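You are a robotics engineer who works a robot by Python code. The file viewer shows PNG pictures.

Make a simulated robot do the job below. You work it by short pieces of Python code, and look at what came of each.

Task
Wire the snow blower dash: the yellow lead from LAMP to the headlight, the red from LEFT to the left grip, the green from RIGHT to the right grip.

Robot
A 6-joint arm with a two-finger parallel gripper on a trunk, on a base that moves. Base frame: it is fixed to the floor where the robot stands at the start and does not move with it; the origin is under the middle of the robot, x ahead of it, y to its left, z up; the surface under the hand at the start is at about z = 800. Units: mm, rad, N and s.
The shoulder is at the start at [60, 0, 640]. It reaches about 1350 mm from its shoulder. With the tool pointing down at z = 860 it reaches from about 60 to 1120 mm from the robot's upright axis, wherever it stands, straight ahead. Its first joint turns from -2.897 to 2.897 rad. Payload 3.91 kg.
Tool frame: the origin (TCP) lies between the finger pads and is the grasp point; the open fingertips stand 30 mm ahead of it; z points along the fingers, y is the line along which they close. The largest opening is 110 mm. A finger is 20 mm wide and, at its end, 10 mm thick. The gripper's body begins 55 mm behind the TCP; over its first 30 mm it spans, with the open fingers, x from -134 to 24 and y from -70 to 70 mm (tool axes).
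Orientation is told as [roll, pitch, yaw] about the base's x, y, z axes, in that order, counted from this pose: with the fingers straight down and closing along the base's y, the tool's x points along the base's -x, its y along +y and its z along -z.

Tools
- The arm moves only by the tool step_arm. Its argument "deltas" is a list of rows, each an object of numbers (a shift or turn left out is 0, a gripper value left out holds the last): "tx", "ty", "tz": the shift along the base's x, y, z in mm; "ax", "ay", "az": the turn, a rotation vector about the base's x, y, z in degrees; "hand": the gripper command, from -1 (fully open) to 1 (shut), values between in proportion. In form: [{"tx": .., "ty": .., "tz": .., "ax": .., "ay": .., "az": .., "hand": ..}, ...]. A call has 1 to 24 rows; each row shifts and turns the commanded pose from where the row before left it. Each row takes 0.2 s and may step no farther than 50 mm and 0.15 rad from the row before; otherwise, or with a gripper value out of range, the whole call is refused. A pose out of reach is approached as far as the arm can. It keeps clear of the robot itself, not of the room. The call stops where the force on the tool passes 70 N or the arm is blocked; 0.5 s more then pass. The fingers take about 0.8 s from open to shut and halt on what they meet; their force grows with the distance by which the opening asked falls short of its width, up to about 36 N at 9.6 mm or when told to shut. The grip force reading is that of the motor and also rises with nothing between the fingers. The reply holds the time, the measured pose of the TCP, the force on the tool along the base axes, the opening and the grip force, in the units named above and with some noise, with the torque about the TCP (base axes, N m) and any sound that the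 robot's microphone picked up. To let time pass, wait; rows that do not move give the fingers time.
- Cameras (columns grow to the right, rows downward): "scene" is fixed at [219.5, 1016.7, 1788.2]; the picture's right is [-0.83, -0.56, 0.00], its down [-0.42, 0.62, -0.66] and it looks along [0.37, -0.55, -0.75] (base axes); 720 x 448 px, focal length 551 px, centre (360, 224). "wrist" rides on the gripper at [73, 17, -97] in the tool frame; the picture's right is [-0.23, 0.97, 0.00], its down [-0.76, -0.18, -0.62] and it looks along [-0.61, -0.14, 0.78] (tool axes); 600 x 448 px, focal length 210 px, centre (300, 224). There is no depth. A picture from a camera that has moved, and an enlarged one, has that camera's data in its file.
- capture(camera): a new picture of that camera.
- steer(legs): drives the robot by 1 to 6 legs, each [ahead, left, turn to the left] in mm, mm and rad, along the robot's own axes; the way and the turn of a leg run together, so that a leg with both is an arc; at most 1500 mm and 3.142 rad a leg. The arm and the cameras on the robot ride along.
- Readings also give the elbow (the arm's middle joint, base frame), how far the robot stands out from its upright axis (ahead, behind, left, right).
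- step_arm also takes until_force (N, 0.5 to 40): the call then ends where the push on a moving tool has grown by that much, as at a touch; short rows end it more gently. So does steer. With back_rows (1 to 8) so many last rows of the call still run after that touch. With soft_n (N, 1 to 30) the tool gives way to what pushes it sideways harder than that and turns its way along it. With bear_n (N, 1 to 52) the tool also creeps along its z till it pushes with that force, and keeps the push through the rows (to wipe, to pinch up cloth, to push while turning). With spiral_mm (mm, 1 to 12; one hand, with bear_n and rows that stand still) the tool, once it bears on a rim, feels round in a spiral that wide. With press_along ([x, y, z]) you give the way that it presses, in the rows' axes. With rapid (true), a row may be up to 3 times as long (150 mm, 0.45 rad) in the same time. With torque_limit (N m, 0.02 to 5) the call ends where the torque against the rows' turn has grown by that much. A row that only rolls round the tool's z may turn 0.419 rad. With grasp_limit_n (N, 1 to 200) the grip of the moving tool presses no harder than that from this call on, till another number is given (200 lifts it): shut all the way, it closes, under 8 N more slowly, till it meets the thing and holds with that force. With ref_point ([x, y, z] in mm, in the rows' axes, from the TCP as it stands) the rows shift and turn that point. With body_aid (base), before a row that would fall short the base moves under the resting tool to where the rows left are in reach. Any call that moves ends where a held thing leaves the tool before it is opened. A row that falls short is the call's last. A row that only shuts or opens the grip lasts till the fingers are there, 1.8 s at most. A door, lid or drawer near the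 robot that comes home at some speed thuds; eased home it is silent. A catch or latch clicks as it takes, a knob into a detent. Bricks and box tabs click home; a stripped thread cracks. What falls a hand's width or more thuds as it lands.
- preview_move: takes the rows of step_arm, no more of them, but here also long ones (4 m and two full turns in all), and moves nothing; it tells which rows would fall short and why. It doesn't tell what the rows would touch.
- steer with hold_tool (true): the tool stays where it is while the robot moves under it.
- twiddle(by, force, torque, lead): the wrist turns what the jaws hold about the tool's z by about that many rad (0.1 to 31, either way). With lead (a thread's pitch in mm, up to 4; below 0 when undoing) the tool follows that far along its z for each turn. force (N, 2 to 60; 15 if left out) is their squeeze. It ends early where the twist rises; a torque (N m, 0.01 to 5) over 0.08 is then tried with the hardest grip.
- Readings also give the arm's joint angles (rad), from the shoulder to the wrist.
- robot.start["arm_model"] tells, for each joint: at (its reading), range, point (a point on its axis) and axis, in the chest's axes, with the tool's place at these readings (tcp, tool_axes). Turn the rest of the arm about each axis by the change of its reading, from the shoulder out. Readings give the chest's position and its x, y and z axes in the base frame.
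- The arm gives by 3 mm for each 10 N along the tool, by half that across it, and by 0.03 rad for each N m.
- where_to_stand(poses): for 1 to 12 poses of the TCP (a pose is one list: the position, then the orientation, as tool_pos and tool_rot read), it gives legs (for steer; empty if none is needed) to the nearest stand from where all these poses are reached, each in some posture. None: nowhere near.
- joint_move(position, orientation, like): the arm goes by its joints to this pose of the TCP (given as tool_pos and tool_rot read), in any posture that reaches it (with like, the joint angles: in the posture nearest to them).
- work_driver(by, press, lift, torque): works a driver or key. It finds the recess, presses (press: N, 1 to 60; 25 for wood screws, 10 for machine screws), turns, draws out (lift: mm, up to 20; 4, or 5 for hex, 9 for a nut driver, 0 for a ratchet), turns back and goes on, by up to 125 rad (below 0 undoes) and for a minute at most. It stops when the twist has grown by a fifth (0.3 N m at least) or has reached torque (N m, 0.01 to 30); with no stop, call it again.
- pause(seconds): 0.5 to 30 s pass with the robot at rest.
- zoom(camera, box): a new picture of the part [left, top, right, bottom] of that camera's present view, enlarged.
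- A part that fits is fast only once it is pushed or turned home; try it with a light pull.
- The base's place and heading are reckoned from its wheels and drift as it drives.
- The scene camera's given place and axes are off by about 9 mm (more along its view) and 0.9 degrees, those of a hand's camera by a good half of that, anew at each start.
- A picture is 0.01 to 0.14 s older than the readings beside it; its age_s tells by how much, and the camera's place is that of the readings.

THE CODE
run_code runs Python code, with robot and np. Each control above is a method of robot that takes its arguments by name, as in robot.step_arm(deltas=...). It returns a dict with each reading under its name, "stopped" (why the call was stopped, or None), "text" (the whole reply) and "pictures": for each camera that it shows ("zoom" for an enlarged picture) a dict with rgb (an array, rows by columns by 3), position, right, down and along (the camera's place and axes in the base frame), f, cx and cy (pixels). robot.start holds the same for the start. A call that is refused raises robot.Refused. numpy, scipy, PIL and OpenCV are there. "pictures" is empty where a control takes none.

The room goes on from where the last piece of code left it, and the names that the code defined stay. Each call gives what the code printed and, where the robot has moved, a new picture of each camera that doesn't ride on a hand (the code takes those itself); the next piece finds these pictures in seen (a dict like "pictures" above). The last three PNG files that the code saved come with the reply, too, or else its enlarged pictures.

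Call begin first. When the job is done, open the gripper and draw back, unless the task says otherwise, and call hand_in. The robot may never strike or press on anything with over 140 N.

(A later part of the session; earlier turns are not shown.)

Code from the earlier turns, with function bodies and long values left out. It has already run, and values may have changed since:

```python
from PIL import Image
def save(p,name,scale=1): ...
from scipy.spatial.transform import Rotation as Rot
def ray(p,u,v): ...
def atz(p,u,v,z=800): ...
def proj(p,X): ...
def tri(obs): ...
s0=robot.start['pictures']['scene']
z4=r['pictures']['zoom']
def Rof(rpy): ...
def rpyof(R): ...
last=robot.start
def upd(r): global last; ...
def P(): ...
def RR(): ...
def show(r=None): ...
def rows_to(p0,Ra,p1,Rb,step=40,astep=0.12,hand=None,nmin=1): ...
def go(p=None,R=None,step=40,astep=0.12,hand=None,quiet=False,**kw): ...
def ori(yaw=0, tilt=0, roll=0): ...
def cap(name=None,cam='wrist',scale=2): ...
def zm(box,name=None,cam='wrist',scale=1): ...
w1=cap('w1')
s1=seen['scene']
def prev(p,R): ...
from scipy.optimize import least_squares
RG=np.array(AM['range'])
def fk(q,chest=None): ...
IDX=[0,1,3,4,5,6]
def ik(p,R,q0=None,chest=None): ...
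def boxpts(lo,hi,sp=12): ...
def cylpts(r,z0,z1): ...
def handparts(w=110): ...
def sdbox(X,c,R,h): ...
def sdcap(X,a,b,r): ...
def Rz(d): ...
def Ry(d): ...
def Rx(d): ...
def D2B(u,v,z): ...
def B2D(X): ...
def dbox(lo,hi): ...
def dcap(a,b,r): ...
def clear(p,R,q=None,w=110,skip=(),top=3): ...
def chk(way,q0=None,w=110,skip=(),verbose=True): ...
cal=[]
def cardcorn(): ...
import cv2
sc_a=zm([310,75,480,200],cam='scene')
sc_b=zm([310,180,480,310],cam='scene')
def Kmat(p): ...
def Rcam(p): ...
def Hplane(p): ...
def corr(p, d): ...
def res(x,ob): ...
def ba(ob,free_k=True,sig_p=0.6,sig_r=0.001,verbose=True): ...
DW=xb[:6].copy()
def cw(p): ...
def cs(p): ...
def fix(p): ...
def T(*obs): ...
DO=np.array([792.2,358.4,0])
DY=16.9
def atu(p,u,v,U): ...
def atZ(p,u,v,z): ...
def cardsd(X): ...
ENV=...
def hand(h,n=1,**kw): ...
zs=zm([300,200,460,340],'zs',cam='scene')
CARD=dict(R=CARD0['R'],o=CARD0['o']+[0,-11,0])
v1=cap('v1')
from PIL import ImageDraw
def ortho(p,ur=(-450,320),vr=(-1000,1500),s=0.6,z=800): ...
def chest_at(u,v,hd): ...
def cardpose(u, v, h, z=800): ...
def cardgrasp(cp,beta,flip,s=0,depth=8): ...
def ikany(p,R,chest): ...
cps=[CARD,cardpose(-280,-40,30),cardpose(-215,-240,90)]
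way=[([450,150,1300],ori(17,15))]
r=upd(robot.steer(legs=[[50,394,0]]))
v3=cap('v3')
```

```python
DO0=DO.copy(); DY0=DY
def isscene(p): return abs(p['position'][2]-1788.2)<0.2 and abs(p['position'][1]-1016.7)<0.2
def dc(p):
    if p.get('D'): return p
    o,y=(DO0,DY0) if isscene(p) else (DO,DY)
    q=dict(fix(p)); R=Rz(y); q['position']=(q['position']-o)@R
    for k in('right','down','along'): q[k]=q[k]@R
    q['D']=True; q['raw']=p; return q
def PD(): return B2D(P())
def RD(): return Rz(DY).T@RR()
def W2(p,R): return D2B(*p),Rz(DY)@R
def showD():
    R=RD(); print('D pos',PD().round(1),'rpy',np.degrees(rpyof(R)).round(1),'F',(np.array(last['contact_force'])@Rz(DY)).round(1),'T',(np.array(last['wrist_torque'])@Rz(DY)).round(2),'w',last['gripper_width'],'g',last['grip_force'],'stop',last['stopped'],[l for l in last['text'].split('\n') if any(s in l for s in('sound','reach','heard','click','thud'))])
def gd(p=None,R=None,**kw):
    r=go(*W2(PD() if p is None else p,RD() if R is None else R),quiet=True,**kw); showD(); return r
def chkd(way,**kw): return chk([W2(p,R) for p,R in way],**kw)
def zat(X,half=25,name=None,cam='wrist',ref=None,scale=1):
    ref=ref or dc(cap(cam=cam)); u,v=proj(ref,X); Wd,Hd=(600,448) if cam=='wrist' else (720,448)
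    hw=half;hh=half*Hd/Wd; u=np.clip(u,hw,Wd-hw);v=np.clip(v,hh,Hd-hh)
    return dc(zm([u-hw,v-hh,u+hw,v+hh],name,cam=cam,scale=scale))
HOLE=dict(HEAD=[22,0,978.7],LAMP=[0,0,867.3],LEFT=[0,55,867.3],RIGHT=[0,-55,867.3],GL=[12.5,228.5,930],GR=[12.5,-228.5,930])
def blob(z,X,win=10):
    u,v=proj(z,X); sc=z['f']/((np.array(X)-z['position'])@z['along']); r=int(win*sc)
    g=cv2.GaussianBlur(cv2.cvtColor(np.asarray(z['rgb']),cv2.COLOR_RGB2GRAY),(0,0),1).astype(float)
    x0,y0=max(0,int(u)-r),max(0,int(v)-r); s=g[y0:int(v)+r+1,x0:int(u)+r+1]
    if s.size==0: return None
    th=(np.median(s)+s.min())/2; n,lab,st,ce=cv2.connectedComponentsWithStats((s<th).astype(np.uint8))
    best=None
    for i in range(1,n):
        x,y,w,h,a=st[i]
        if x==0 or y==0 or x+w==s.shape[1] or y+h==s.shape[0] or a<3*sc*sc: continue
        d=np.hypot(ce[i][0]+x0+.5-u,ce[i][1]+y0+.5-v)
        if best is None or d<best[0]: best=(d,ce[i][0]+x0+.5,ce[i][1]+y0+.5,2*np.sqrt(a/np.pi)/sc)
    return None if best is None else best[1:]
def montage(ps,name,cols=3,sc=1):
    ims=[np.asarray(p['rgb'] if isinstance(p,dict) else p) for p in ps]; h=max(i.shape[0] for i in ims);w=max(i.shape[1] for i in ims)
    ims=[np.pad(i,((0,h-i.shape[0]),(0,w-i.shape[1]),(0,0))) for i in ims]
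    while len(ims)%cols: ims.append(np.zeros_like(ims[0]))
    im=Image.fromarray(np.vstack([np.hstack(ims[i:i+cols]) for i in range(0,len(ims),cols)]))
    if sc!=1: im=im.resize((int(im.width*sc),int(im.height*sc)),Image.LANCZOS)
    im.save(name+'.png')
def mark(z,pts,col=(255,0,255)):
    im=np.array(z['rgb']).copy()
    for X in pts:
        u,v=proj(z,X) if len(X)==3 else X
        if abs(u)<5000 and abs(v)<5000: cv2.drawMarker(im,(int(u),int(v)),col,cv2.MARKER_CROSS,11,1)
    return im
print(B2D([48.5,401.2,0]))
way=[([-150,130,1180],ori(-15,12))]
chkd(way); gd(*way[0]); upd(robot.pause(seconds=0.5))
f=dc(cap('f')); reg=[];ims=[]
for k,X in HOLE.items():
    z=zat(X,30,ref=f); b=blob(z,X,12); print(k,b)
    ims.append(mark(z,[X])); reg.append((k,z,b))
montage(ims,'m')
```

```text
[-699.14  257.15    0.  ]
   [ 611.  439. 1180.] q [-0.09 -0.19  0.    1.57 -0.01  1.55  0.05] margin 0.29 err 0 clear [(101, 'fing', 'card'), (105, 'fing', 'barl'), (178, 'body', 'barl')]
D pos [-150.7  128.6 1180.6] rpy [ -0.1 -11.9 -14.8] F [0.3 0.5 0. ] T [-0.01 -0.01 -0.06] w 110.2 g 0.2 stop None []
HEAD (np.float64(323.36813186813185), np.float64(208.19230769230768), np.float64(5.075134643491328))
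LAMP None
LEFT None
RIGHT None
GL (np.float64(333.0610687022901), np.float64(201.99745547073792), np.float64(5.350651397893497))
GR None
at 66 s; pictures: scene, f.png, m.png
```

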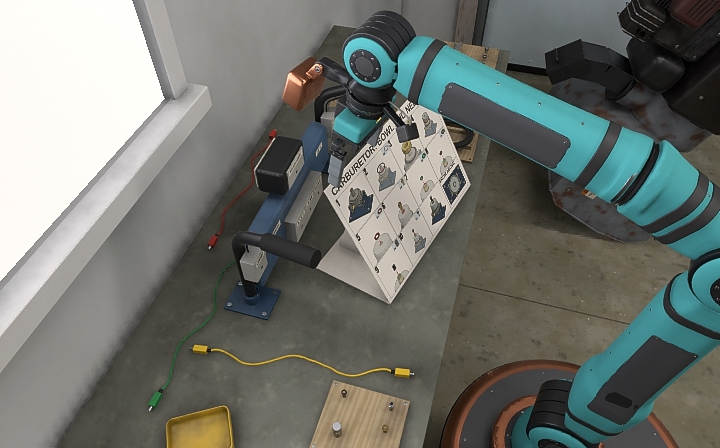

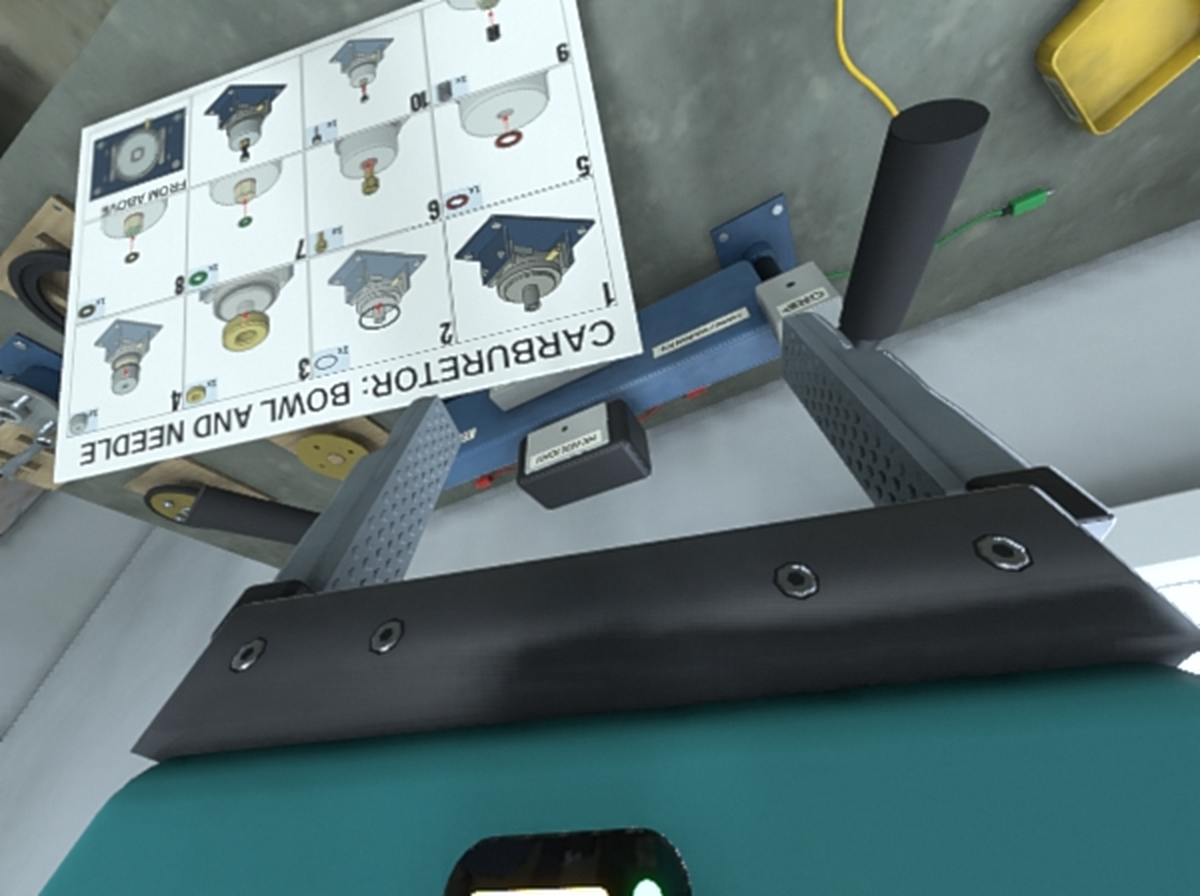

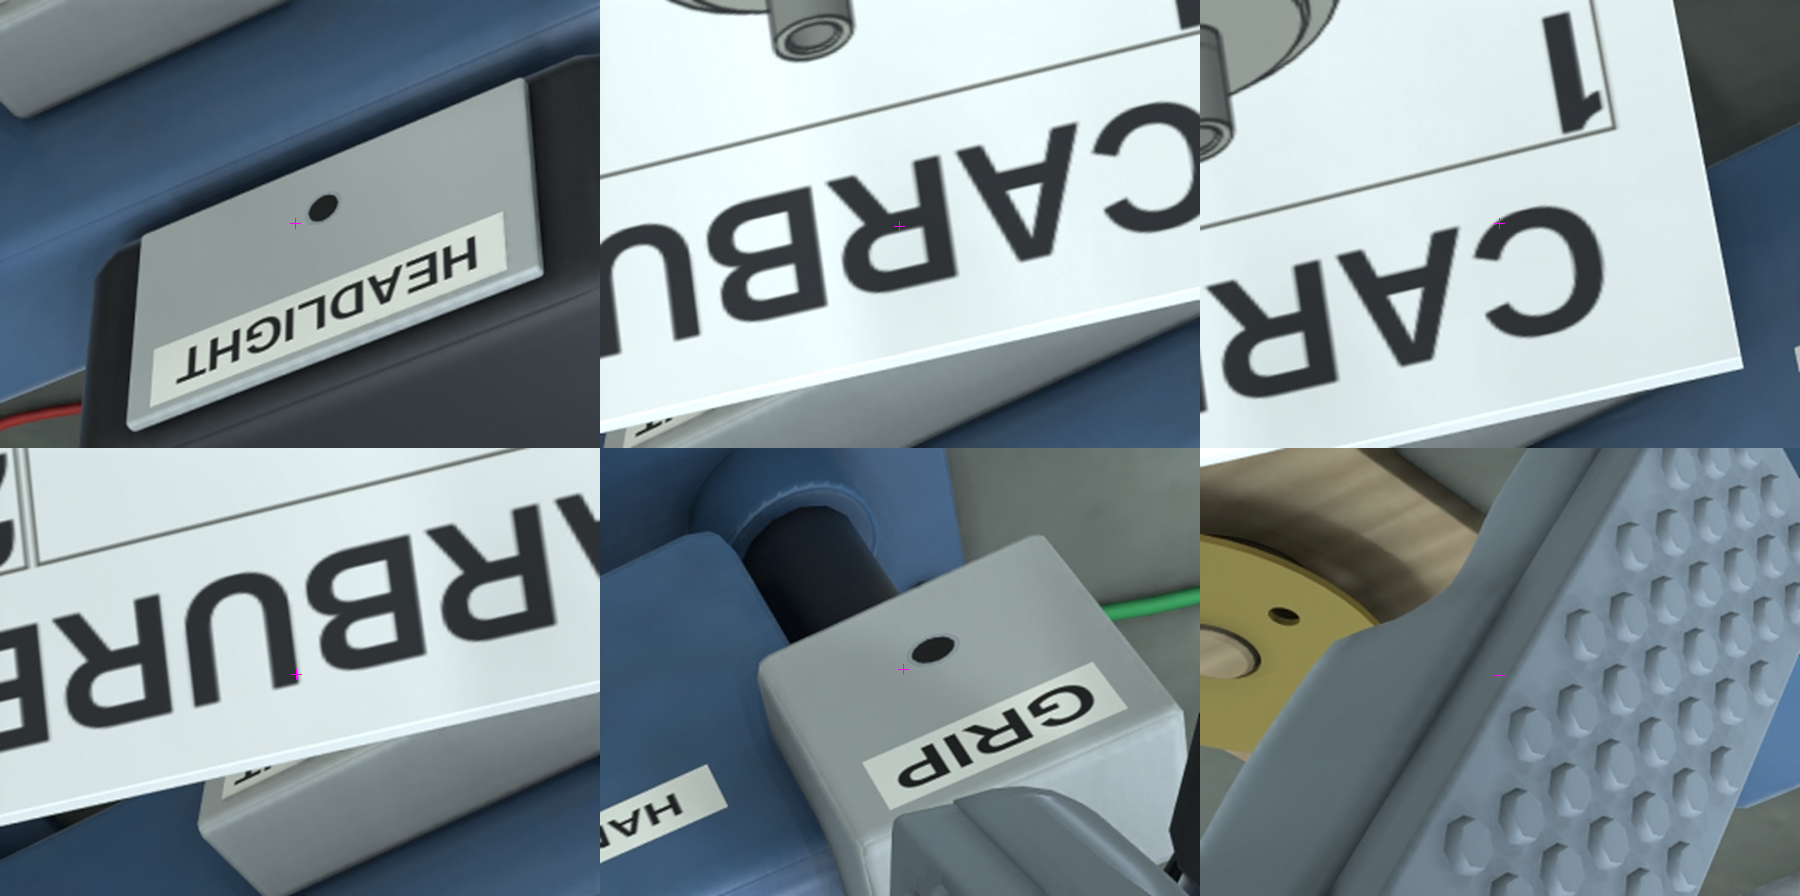

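```python
def register(reg,sig_yaw=0.5):
    global DO,DY
    ob=[(HOLE[k],fix(z['raw']),b) for k,z,b in reg if b is not None]
    def rs(x):
        o=np.array([x[0],x[1],0]);R=Rz(x[2])
        return np.r_[np.concatenate([(proj(p,o+R@X)-b[:2])/p['f']*np.linalg.norm(o+R@X-p['position'])/0.7 for X,p,b in ob]),(x[2]-DY)/sig_yaw]
    s=least_squares(rs,[DO[0],DO[1],DY]); print('reg',s.x,'change',s.x-[DO[0],DO[1],DY],'res mm',(s.fun*0.7).round(1))
    DO=np.array([s.x[0],s.x[1],0]);DY=s.x[2]
register(reg)
f=dc(f['raw'])
CC=dict(TL=[150.8,209.7,263.3],TR=[150.8,-209.7,263.3],BL=[0,209.7,3.7],BR=[0,-209.7,3.7],KL=[191,209.7,1],KR=[191,-209.7,1])
def cardD(u,v,h,z=800): R=Rz(h); return dict(R=R,o=np.array([u,v,z])-R@[95.5,0,0],uvh=np.array([u,v,h]))
def setcard(c):
    global CARD,CD
    CD=c; CARD=dict(R=Rz(DY)@c['R'],o=D2B(*c['o']))
def fitcard(ob,x0):
    def rs(x):
        c=cardD(*x); return np.concatenate([(proj(p,c['o']+c['R']@CC[k])-[u,v])/p['f']*np.linalg.norm(c['o']+c['R']@CC[k]-p['position']) for p,k,u,v in ob])
    s=least_squares(rs,x0); print('card',s.x,'res',s.fun.round(1)); return cardD(*s.x)
C_orig=fitcard([(dc(sc_b),'TL',104,46),(dc(sc_b),'BL',332,440),(dc(sc_b),'KL',76,310),(dc(s1),'TR',426,82),(dc(s1),'BR',471,187)],[-190,-60,-15])
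setcard(fitcard([(f,'TL',641/2,353/2),(f,'TR',54/2,482/2),(f,'BR',82/2,129/2)],[-190,-70,-15]))
print('sill',tri([(dc(s0),207,87),(dc(v3),473/2,544/2)]),tri([(dc(s0),212,104),(dc(v3),473/2,544/2)]),tri([(dc(s0),212,104),(dc(v3),499/2,539/2)]))
def cg(c,beta=35,s=0): return cardgrasp(c,beta,1,s)
p,R=cg(CD); zt=R[:,2]
way=[([-120,60,1170],R),(p-zt*70,R),(p,R)]
q,_,_,_=chkd(way,w=40)
way2=[cg(cardD(*CD['uvh'],815)),cg(cardD(-270,-40,-10,815)),cg(cardD(-280,-30,40,815)),cg(cardD(-280,-60,90,815)),cg(cardD(-225,-228,90,815)),cg(cardD(-225,-228,90,800))]
chkd(way2,q0=q,w=5,skip=('card',))
```

```text
reg [790.05 363.56  17.  ] change [-2.15  5.16  0.1 ] res mm [-0.8  0.8  0.8 -0.1  0.1]
card [-191.11  -60.73  -15.45] res [ 0.3 -0.4  0.5 -1.3  1.1 -0.8 -0.3  0.7 -1.5  2.7]
card [-192.54  -70.32  -14.54] res [ 0.5 -0.2 -0.2  2.1 -0.  -0.6]
sill (array([ 227.37,  -40.92, 1104.45]), [18.05, 18.05]) (array([ 206.76,  -20.82, 1100.44]), [1.2, 1.2]) (array([ 175.19,   28.81, 1126.46]), [13.23, 13.23])
   [ 658.  386. 1170.] q [-0.18  0.08  0.    1.41 -0.66  2.14  1.31] margin -0.13 err 0 clear [(63, 'fing', 'card'), (113, 'body', 'card'), (114, 'cam', 'barl')]
   [ 706.  284. 1105.] q [-0.02  0.14  0.    1.46 -0.68  1.95  1.25] margin -0.1 err 0 clear [(24, 'fing', 'card'), (59, 'cam', 'card'), (85, 'body', 'card')]
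   [ 679.  242. 1055.] q [ 0.05  0.09  0.    1.61 -0.68  1.83  1.26] margin 0.1 err 0 clear [(0, 'cam', 'card'), (17, 'fing', 'card'), (22, 'body', 'card')]
   [ 679.  242. 1070.] q [ 0.05  0.09  0.    1.58 -0.69  1.85  1.24] margin 0.15 err 0.1 clear [(78, 'body', 'lamp'), (81, 'cam', 'lamp'), (106, 'copper', 'barr')]
   [ 596.  253. 1070.] q [ 0.03 -0.07  0.    1.76 -0.7   1.81  1.21] margin 0.17 err 0 clear [(98, 'body', 'lamp'), (104, 'cam', 'lamp'), (118, 'copper', 'barr')]
   [ 560.  297. 1070.] q [-0.09 -0.33  0.    1.99 -0.78  1.31  0.64] margin 0.25 err 0 clear [(129, 'wrist', 'barl'), (142, 'cam', 'barl'), (161, 'fore', 'barl')]
   [ 524.  275. 1070.] q [ 0.26 -0.53  0.    2.11 -0.06  0.78 -0.7 ] margin 0.45 err 0 clear [(158, 'wrist', 'barl'), (173, 'body', 'barl'), (186, 'fore', 'barl')]
   [ 626.  130. 1070.] q [ 0.52 -0.26  0.    1.94  0.21  0.71 -1.1 ] margin 0.47 err 0 clear [(94, 'fing', 'barr'), (157, 'body', 'barr'), (157, 'copper', 'barr')]
   [ 626.  130. 1055.] q [ 0.52 -0.26  0.    1.96  0.22  0.68 -1.11] margin 0.6 err 0.1 clear [(93, 'fing', 'barr'), (152, 'copper', 'barr'), (153, 'body', 'barr')]
at 66 s; pictures: none, as the robot has not moved
```

```python
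MOUNT_P=np.mean([(c['full']['position']-c['p'])@c['R'] for c in cal],0); MOUNT_R=Rot.from_matrix([c['R'].T@Rcam(c['full']).T for c in cal]).mean().as_matrix()
print(MOUNT_P,MOUNT_R.T.round(4),'true lens',MOUNT_P+MOUNT_R@DW[:3])
def drawbox(im,z,p,R,lo,hi,col):
    cs_=np.array([[x,y,zz] for x in(lo[0],hi[0]) for y in(lo[1],hi[1]) for zz in(lo[2],hi[2])],float)
    uv=[tuple(int(a) for a in proj(z,p+R@c)) for c in cs_]
    for i in range(8):
        for b in(1,2,4):
            if not i&b: cv2.line(im,uv[i],uv[i|b],col,1,cv2.LINE_AA)
HB=[([-24,-70,-85],[24,70,-55],(255,255,0)),([55,-8,-130],[108,45,-82],(255,0,255)),([-134,-45,-150],[-85,45,-55],(0,255,0)),([-10,55,-55],[10,68,30],(255,0,0)),([-10,-68,-55],[10,-55,30],(255,0,0))]
def ov(z,p,R):
    im=np.array(z['rgb']).copy()
    for lo,hi,c in HB: drawbox(im,z,p,R,lo,hi,c)
    return im
def toD0(p,R): return (np.array(p)-DO0)@Rz(DY0),Rz(DY0).T@R
sB=dc(zm([275,5,455,190],cam='scene'))
poses=[(dc(z4),*toD0([519.2,472.6,1244.9],Rof([0,0.001,-0.001]))),(dc(sc_a),*toD0(cal[9]['p'],cal[9]['R'])),(dc(zs),*toD0([525.7,457.5,843.7],Rof([-0.211,-0.326,0.334]))),(sB,PD(),RD())]
montage([ov(*a) for a in poses],'m',2,1.25)
```

```text
[ 72.56  16.68 -96.78] [[-0.23  0.97 -0.  ]
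 [-0.76 -0.18 -0.62]
 [-0.61 -0.14  0.78]] true lens [ 68.05  11.83 -90.17]
at 66 s; pictures: m.png
```

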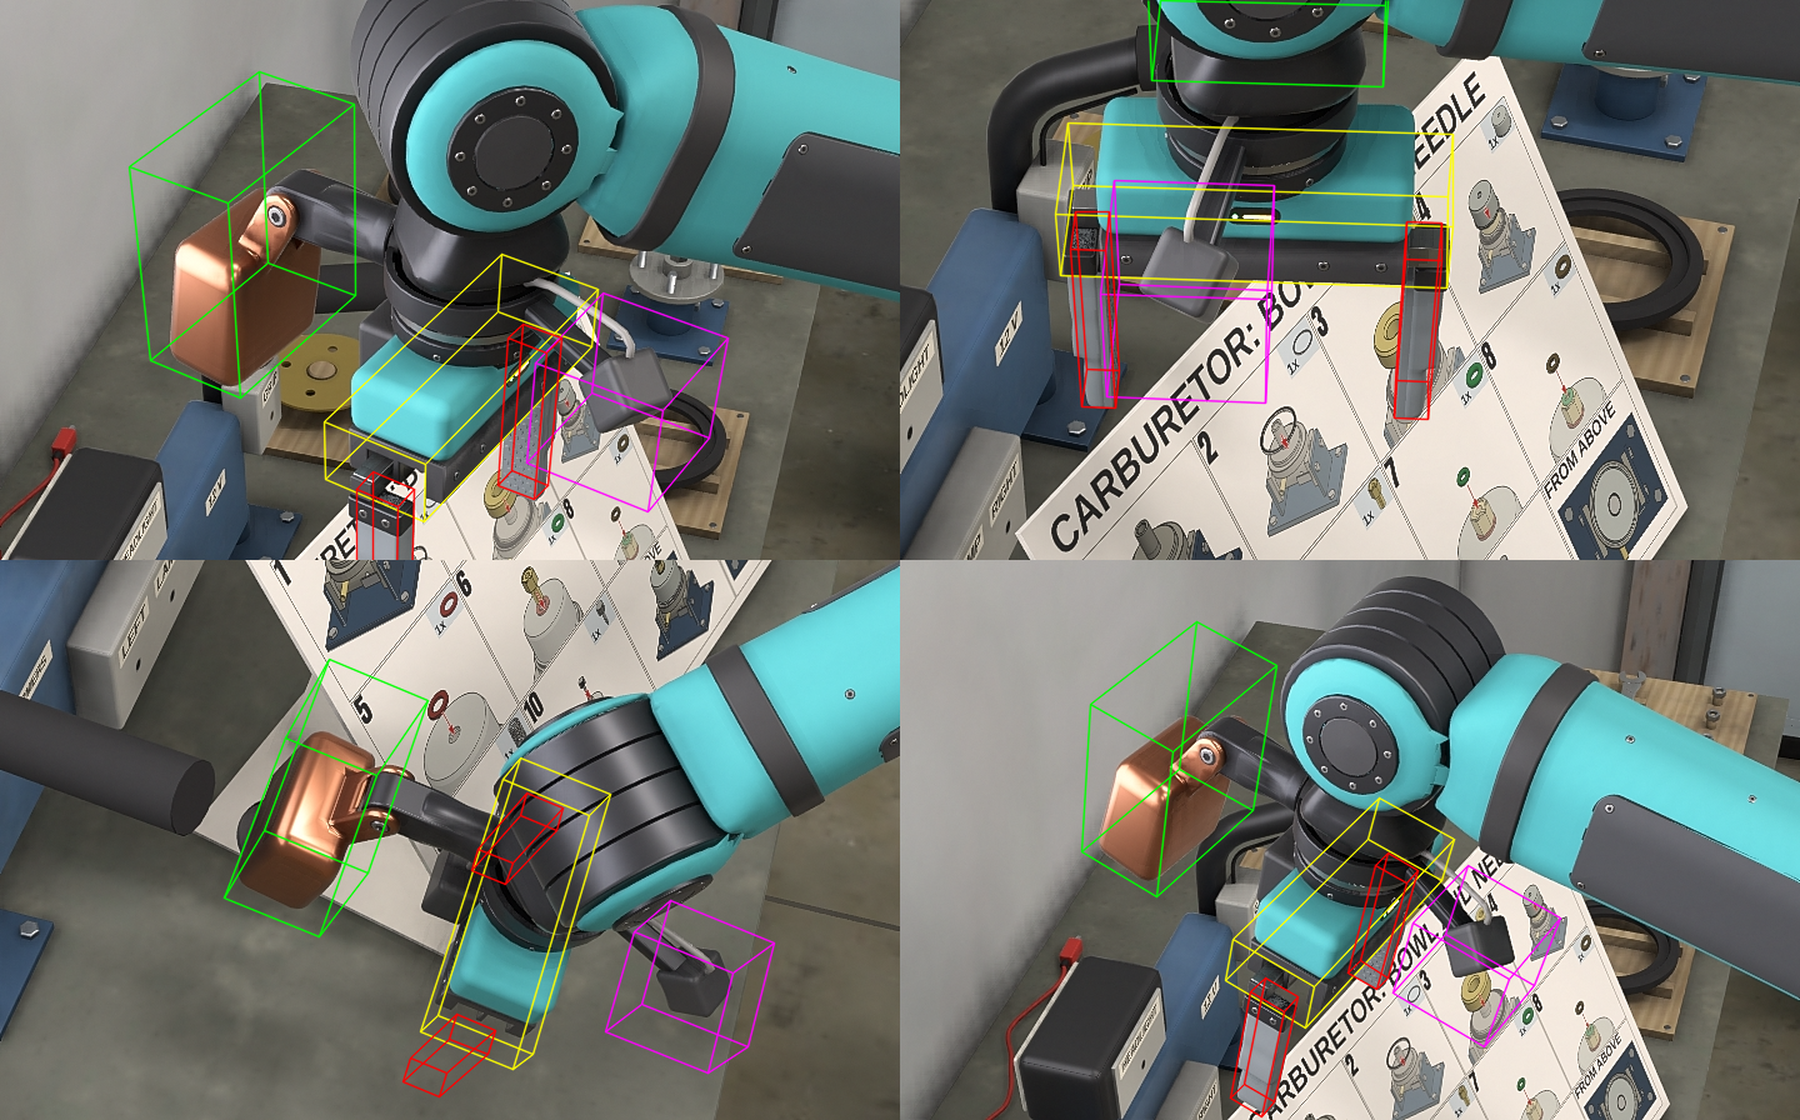

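```python
CAMC=np.array([81,19,-107.])
_cp=boxpts([-14.5]*3,[14.5]*3,8)@MOUNT_R.T+CAMC
def handparts(w=110):
    yb=max(60,w/2+15)
    return dict(fing=np.vstack([boxpts([-10,w/2,5],[10,w/2+10,30],7),boxpts([-10,-w/2-10,5],[10,-w/2,30],7),boxpts([-11,w/2,-55],[11,w/2+15,5],8),boxpts([-11,-w/2-15,-55],[11,-w/2,5],8)]),
      body=np.vstack([boxpts([-24,-yb,-72],[24,yb,-55]),boxpts([-26,-60,-105],[26,60,-70]),boxpts([-62,-30,-110],[-24,30,-58])]),
      flange=cylpts(42,-160,-105),
      cam=np.vstack([_cp,boxpts([35,0,-128],[80,25,-105])]),
      copper=np.vstack([boxpts([-134,-42,-128],[-88,42,-55]),boxpts([-115,-15,-160],[-40,15,-125])]))
ENV['sill']=dbox([203,-25,1095],[400,1500,1140]); ENV['window']=dbox([235,-10,1140],[400,1500,2200])
def hv(w): return float(np.clip(1-2*w/110,-1,1))
p,R=cg(CD); zt=R[:,2]
Rm=Rot.from_rotvec(Rot.from_matrix(R@RD().T).as_rotvec()*0.6).as_matrix()@RD()
way=[([-130,20,1150],Rm),(p-zt*55,R)]
q,W,E,Cc=chkd(way,w=50)
if W>0.02 and Cc>8:
    gd(*way[0],hand=hv(50)); gd(*way[1],step=25)
    f=dc(cap('f')); sB=zat(p,70,'sB',cam='scene',ref=dc(s0))
```

```text
[ 660.  345. 1150.] q [-0.09 -0.04  0.    1.52 -0.51  1.74  0.79] margin 0.27 err 0 clear [(43, 'fing', 'card'), (103, 'body', 'card'), (131, 'cam', 'card')]
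   [ 701.  275. 1094.] q [-0.    0.13  0.    1.5  -0.68  1.93  1.25] margin 0.08 err 0 clear [(16, 'fing', 'card'), (68, 'cam', 'card'), (75, 'body', 'card')]
D pos [-129.7   19.6 1150.8] rpy [-23.4 -17.8 -57.8] F [0.2 1.  0. ] T [ 0.01  0.02 -0.01] w 49.8 g 0.1 stop None []
D pos [-112.9  -57.6 1092.3] rpy [-35.6 -29.9 -85. ] F [-1.  -0.1  0.3] T [0.02 0.   0.02] w 49.8 g 0.0 stop None []
at 69 s; pictures: scene, f.png, sB.png
```

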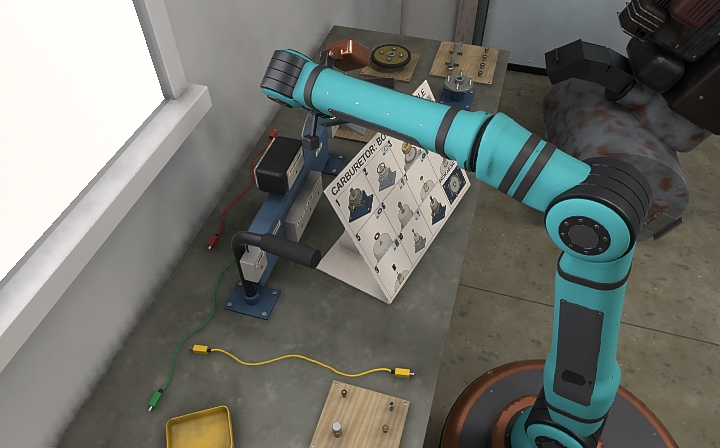

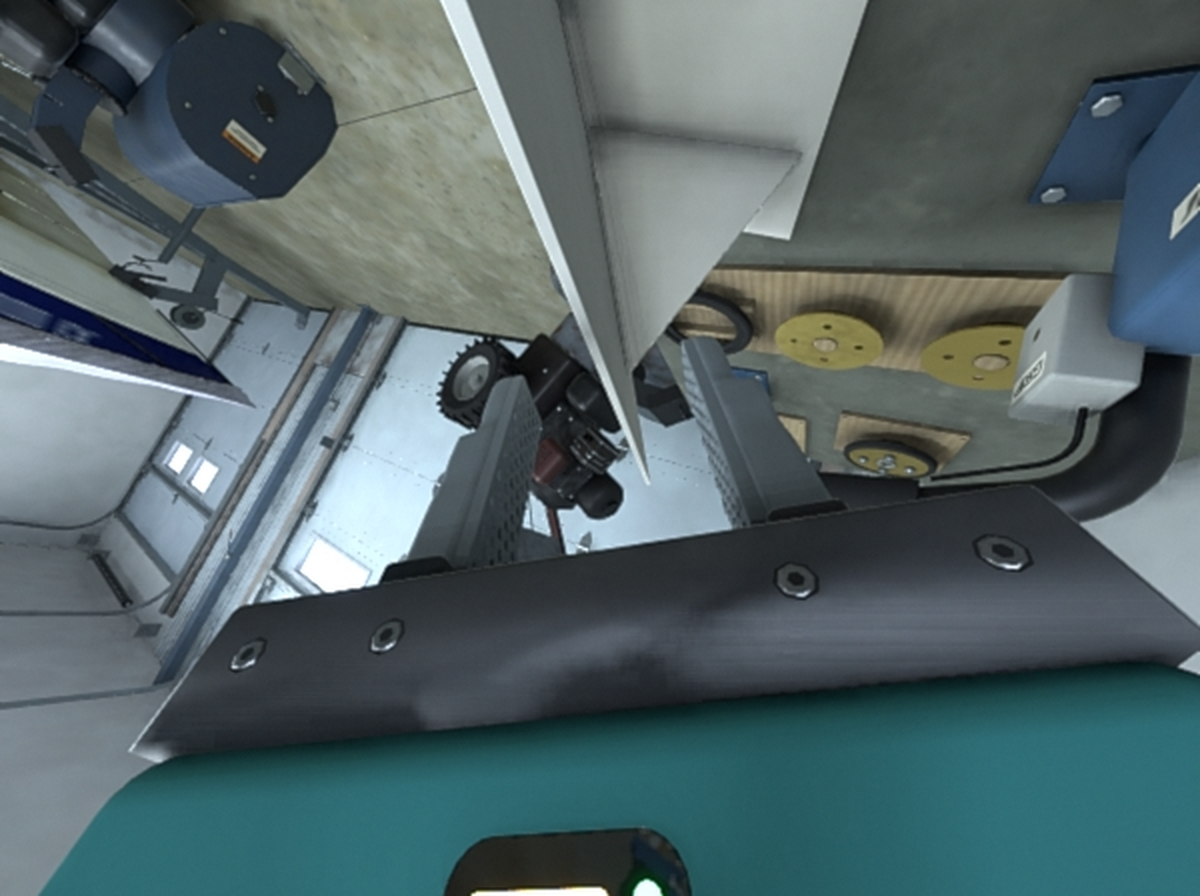

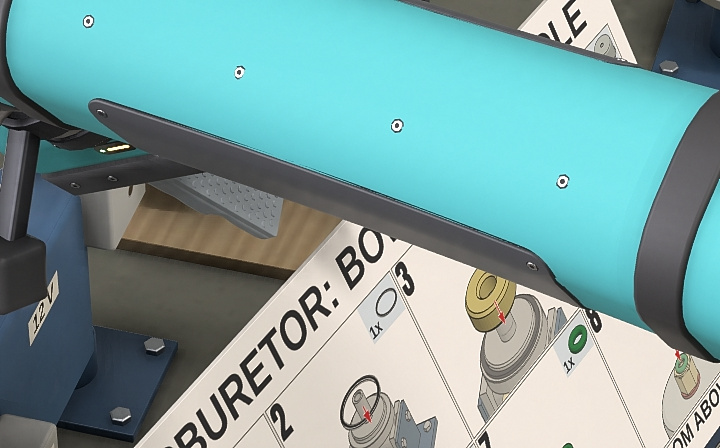

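```python
for s in (20,0,-50,-209.7): print(s,2*proj(f,CD['o']+CD['R']@[150.8,s,263.3]),2*proj(f,CD['o']+CD['R']@[153.4,s,261.8]))
print('pulley board edge',[atz(f,u/2,v/2,800) for u,v in [(720,264),(1080,273)]])
gd(p,R,step=15,until_force=6)
f2=dc(cap('f2'))
```

```text
20 [600.56 354.32] [609.6  352.37]
0 [610.59 380.3 ] [618.55 378.66]
-50 [627.47 424.02] [633.6  422.85]
-209.7 [651.13 485.32] [654.67 484.73]
pulley board edge [array([-226.41, -332.74,  800.  ]), array([  54.  , -333.83,  800.  ])]
D pos [-141.8  -83.4 1055.2] rpy [-35.2 -29.7 -85.2] F [-0.2 -0.3  0.1] T [-0.03 -0.01 -0.02] w 49.8 g 0.0 stop None []
at 72 s; pictures: scene, f2.png
```

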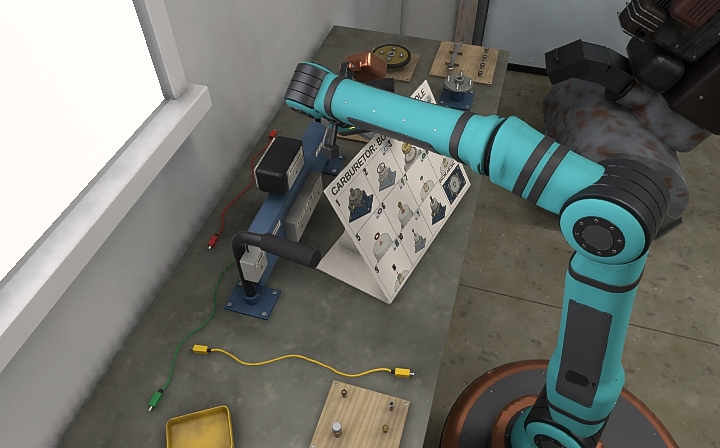

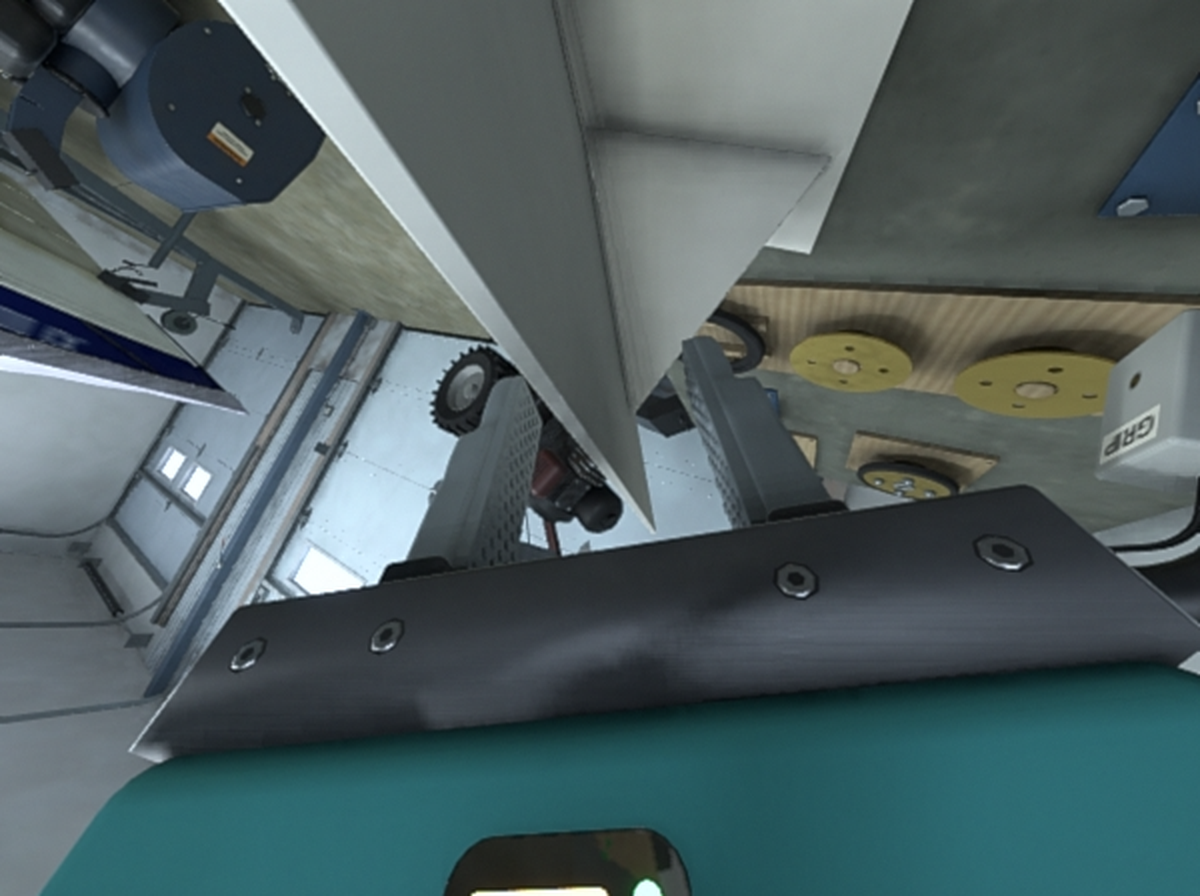

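```python
r=upd(robot.step_arm(deltas=[dict(hand=hv(w)) for w in (35,22,14,10,6)]+[dict(hand=1)]*2)); showD()
upd(robot.pause(seconds=0.6)); showD()
pg,Rg=PD(),RD()
# card pose in the tool frame
REL=(Rg.T@(CD['o']-pg),Rg.T@CD['R'])
def tool_for(c): R=c['R']@REL[1].T; return c['o']-R@REL[0],R
gd(pg+[0,0,16],step=5)
upd(robot.pause(seconds=1.0)); showD()
f3=dc(cap('f3')); sB=dc(zm([300,60,500,320],'sB',cam='scene',scale=1.5))
```

```text
D pos [-141.7  -83.5 1054.9] rpy [-35.2 -29.7 -85.2] F [ 0.4 -0.2 -0.4] T [-0.03  0.03 -0.01] w 2.6 g 36.1 stop None []
D pos [-141.7  -83.5 1054.9] rpy [-35.2 -29.7 -85.2] F [-0.4  0.4 -0.4] T [-0.1  -0.01  0.  ] w 2.6 g 35.9 stop None []
D pos [-138.8  -83.  1071.4] rpy [-34.9 -29.6 -85.2] F [-0.4 -0.5 -2.7] T [-0.05 -0.12 -0.01] w 2.6 g 36.2 stop None []
D pos [-139.   -82.8 1071.4] rpy [-34.9 -29.6 -85.2] F [ 1.  -0.5 -2. ] T [-0.08 -0.1   0.03] w 2.6 g 36.0 stop None []
at 76 s; pictures: scene, f3.png, sB.png
```

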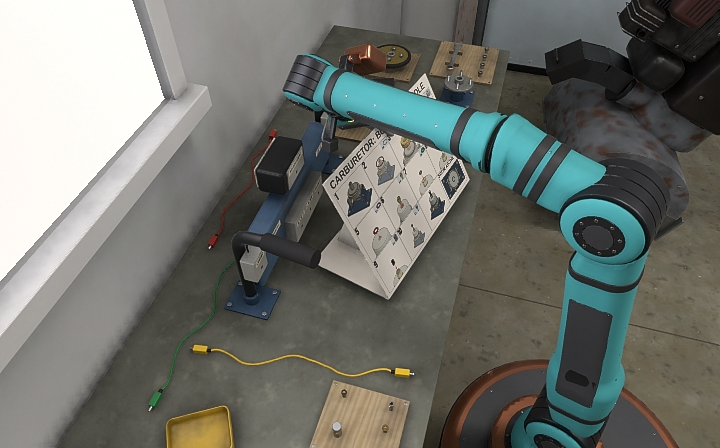

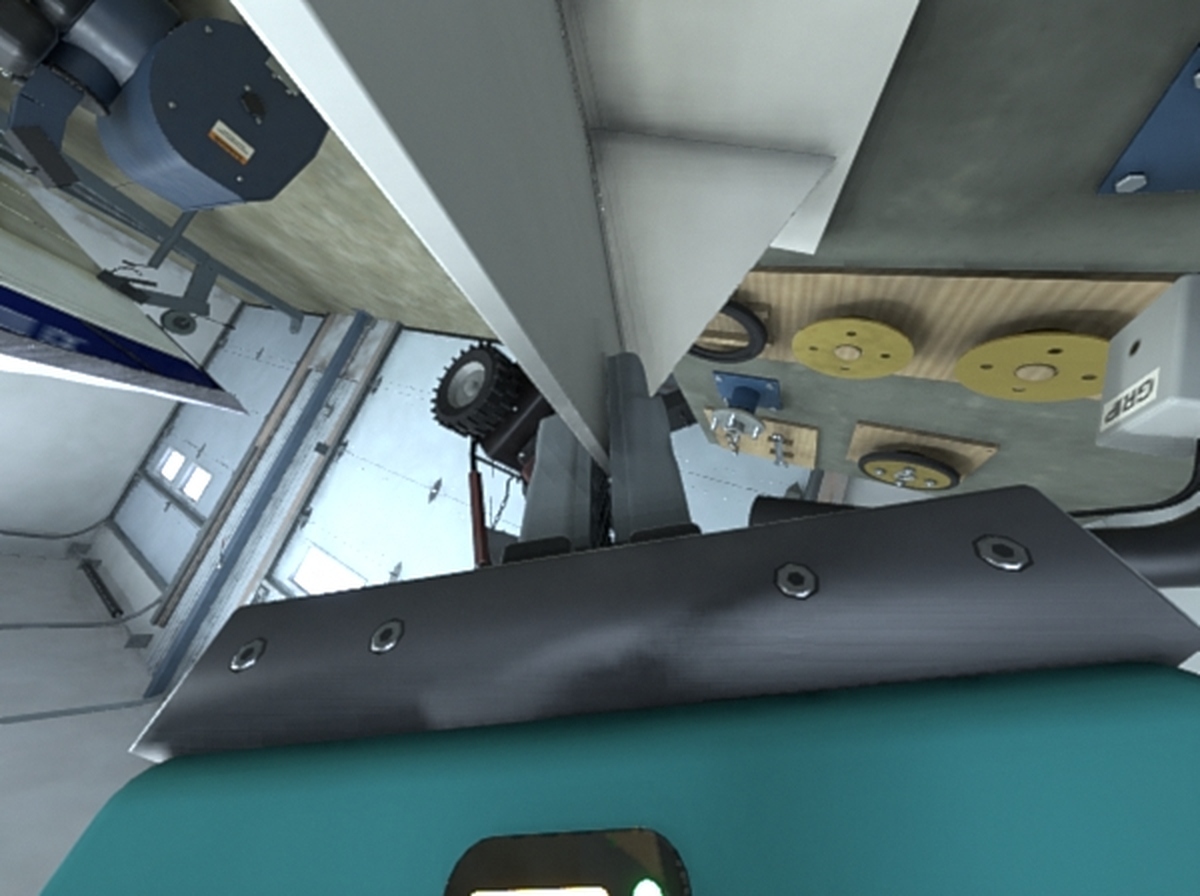

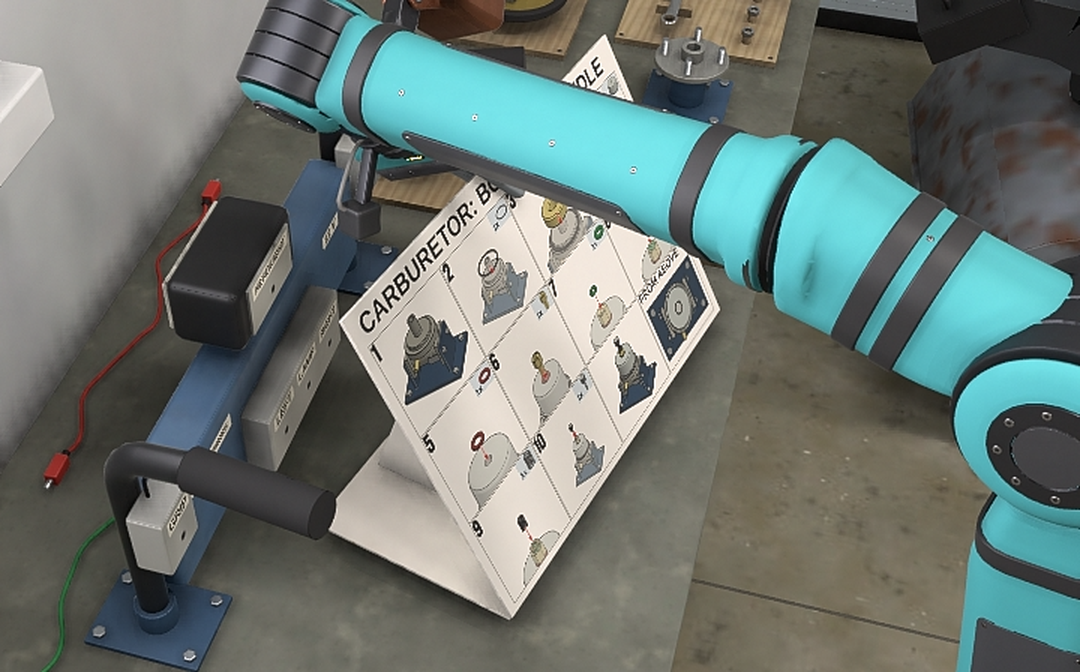

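```python
cpts=np.vstack([boxpts([0,-210,0],[191,210,2],15),np.array([[151*t,s,263*t+2] for t in np.linspace(0,1,21) for s in np.linspace(-210,210,29)])])
def cardclear(c,q=None):
    X=(cpts@c['R'].T+c['o'])@Rz(DY).T+DO
    o=[(round(float(f(X).min())),e) for e,f in ENV.items() if e not in('card','bench')]
    if q is not None:
        _,_,pts,_=fk(q); o.append((round(float(min(sdcap(X,pts[1],pts[3],85).min(),sdcap(X,pts[3],pts[4],80).min(),sdcap(X,pts[4],pts[5],55).min()))),'arm'))
    return sorted(o)[:2]
def cardpath(keys,step=20,ast=4):
    out=[]
    for a,b in zip(keys[:-1],keys[1:]):
        a=np.array(a,float);b=np.array(b,float); n=int(max(np.linalg.norm((b-a)[[0,1,3]])/step,abs(b[2]-a[2])/ast))+1
        out+=[cardD(*(a+(b-a)*k/n)) for k in range(1,n+1)]
    return out
def follow(poses,**kw):
    p0,Ra=P(),RR(); rows=[]
    for p,R in poses:
        p,R=W2(p,R); rows+=rows_to(p0,Ra,p,R,45,0.14); p0,Ra=p,R
    for i in range(0,len(rows),24):
        r=upd(robot.step_arm(deltas=rows[i:i+24],**kw))
        if r['stopped'] or 'out of reach' in r['text']: break
    showD(); return r
keys=[[*CD['uvh'],816],[-260,-50,-5,825],[-275,-40,40,825],[-275,-80,90,825],[-240,-228,90,820]]
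cs_=cardpath(keys); q=np.array(last['joint angles'])
for c in cs_:
    q,e,m=ik(*W2(*tool_for(c)),q); print(c['uvh'],m,e,cardclear(c,q))
```

```text
[-209.41  -65.24  -12.15] 0.18 0.0 [(47, 'pull'), (59, 'pull2')]
[-226.27  -60.16   -9.77] 0.2 0.0 [(54, 'pull'), (67, 'pull2')]
[-243.14  -55.08   -7.38] 0.22 0.0 [(62, 'pull'), (74, 'pull2')]
[-260.  -50.   -5.] 0.24 0.0 [(71, 'pull'), (82, 'pull2')]
[-261.25  -49.17   -1.25] 0.28 0.0 [(77, 'pull'), (88, 'arm')]
[-262.5   -48.33    2.5 ] 0.31 0.0 [(77, 'pull'), (78, 'barr')]
[-263.75  -47.5     6.25] 0.35 0.0 [(68, 'barr'), (72, 'pull')]
[-265.    -46.67   10.  ] 0.39 0.0 [(60, 'barr'), (68, 'pull')]
[-266.25  -45.83   13.75] 0.42 0.0 [(52, 'barr'), (66, 'pull')]
[-267.5  -45.    17.5] 0.46 0.0 [(47, 'barr'), (64, 'pull')]
[-268.75  -44.17   21.25] 0.5 0.0 [(43, 'barr'), (64, 'pull')]
[-270.    -43.33   25.  ] 0.54 0.0 [(42, 'barr'), (64, 'pull')]
[-271.25  -42.5    28.75] 0.58 0.0 [(44, 'barr'), (66, 'pull')]
[-272.5   -41.67   32.5 ] 0.62 0.0 [(48, 'barr'), (68, 'pull')]
[-273.75  -40.83   36.25] 0.62 0.0 [(54, 'barr'), (72, 'pull')]
[-275.  -40.   40.] 0.6 0.0 [(62, 'barr'), (76, 'pull')]
[-275.    -43.08   43.85] 0.59 0.0 [(67, 'barr'), (77, 'jbox')]
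[-275.    -46.15   47.69] 0.58 0.0 [(67, 'jbox'), (72, 'barr')]
[-275.    -49.23   51.54] 0.56 0.0 [(58, 'jbox'), (77, 'barr')]
[-275.    -52.31   55.38] 0.55 0.0 [(53, 'jbox'), (75, 'dash')]
[-275.    -55.38   59.23] 0.54 0.0 [(50, 'jbox'), (73, 'dash')]
[-275.    -58.46   63.08] 0.53 0.0 [(49, 'jbox'), (72, 'dash')]
[-275.    -61.54   66.92] 0.52 0.0 [(49, 'jbox'), (71, 'dash')]
[-275.    -64.62   70.77] 0.51 0.0 [(49, 'jbox'), (72, 'dash')]
[-275.    -67.69   74.62] 0.5 0.0 [(51, 'jbox'), (74, 'dash')]
[-275.    -70.77   78.46] 0.5 0.0 [(54, 'jbox'), (77, 'dash')]
[-275.    -73.85   82.31] 0.49 0.0 [(58, 'jbox'), (81, 'dash')]
[-275.    -76.92   86.15] 0.49 0.0 [(62, 'jbox'), (75, 'footr')]
[-275.  -80.   90.] 0.49 0.0 [(68, 'jbox'), (70, 'footr')]
[-270.62  -98.5    90.  ] 0.5 0.0 [(64, 'footr'), (64, 'jbox')]
[-266.25 -117.     90.  ] 0.52 0.0 [(60, 'footr'), (60, 'jbox')]
[-261.88 -135.5    90.  ] 0.53 0.0 [(55, 'footr'), (56, 'jbox')]
[-257.5 -154.    90. ] 0.55 0.0 [(51, 'footr'), (53, 'jbox')]
[-253.12 -172.5    90.  ] 0.57 0.0 [(47, 'footr'), (49, 'jbox')]
[-248.75 -191.     90.  ] 0.58 0.0 [(42, 'footr'), (47, 'jbox')]
[-244.38 -209.5    90.  ] 0.6 0.0 [(33, 'pull'), (38, 'barr')]
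[-240. -228.   90.] 0.63 0.0 [(16, 'pull'), (22, 'barr')]
at 76 s; pictures: none, as the robot has not moved
```

```python
r=follow([tool_for(c) for c in cs_[:29]])
f3=dc(cap('f3'))
```

```text
D pos [-275.4  -29.4 1080.8] rpy [-35.2 -29.4  19. ] F [-0.3  0.1 -3.3] T [0.13 0.02 0.  ] w 2.6 g 35.7 stop None []
at 83 s; pictures: scene, f3.png
```

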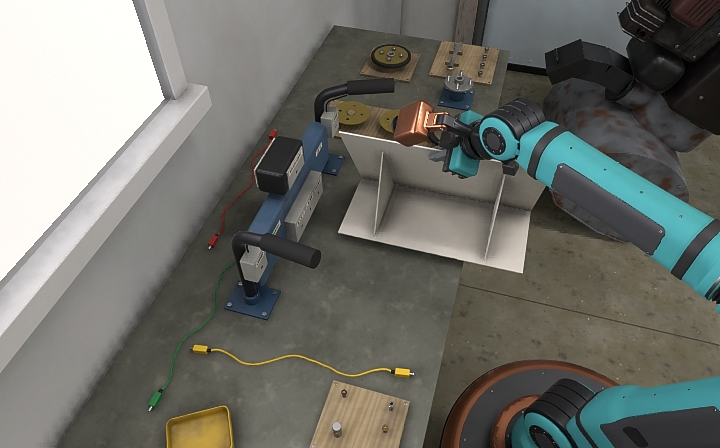

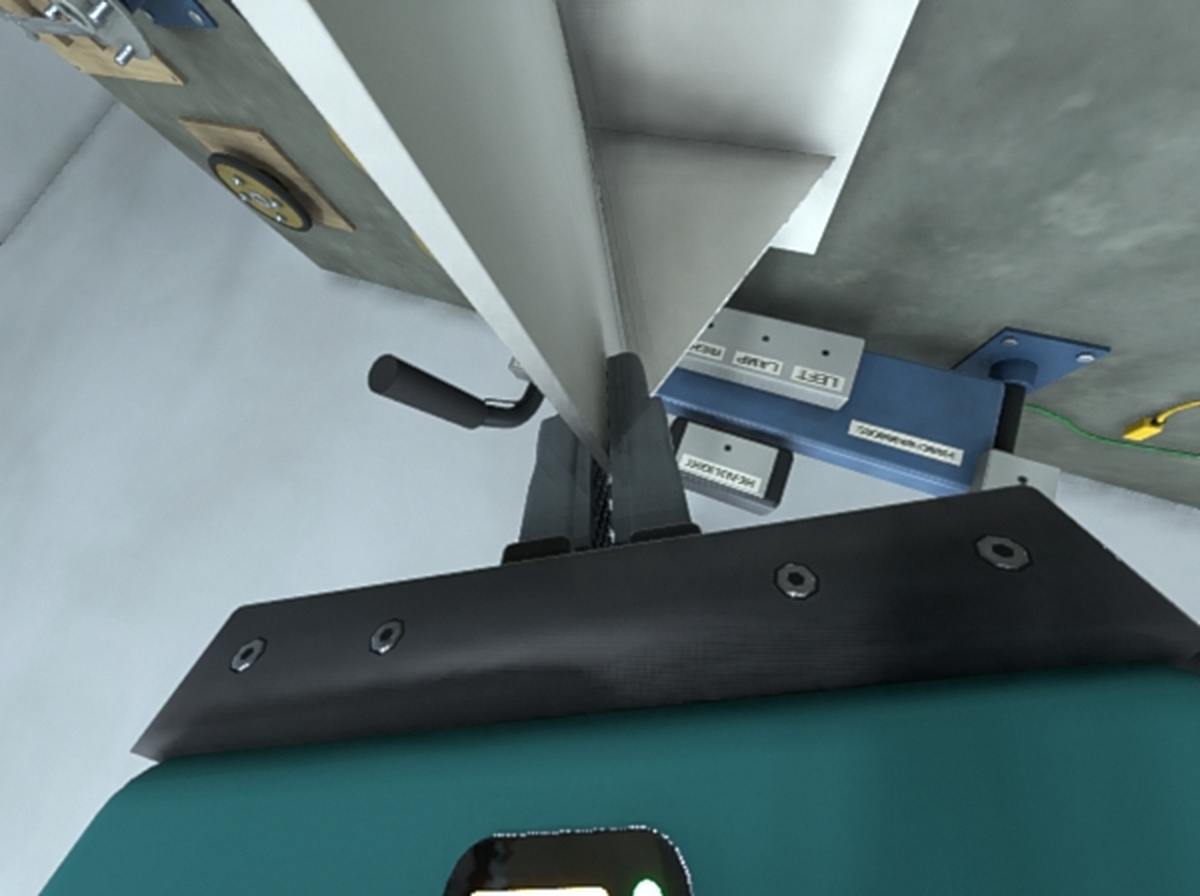

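```python
r=follow([tool_for(c) for c in cardpath([[-275,-80,90,825],[-228,-226,90,812]],15)])
def heldcard(): R=RD(); return dict(R=R@REL[1],o=PD()+R@REL[0])
c=heldcard(); print([ (k,(c['o']+c['R']@v).round(1)) for k,v in CC.items()])
sB=dc(zm([320,60,580,260],cam='scene'))
Image.fromarray(mark(sB,[c['o']+c['R']@v for v in CC.values()])).resize((1440,896),Image.LANCZOS).save('m.png')
```

```text
D pos [-230.2 -173.4 1066.5] rpy [-35.5 -30.   19.7] F [-0.1 -0.2 -3.2] T [ 0.13  0.01 -0.03] w 2.6 g 35.9 stop None []
[('TL', array([-439.9, -171.1, 1073.6])), ('TR', array([ -20.5, -169.9, 1076.2])), ('BL', array([-437.9, -322.6,  814.4])), ('BR', array([ -18.5, -321.3,  817. ])), ('KL', array([-438.4, -131.6,  811.2])), ('KR', array([ -19. , -130.3,  813.8]))]
at 86 s; pictures: scene, m.png
```

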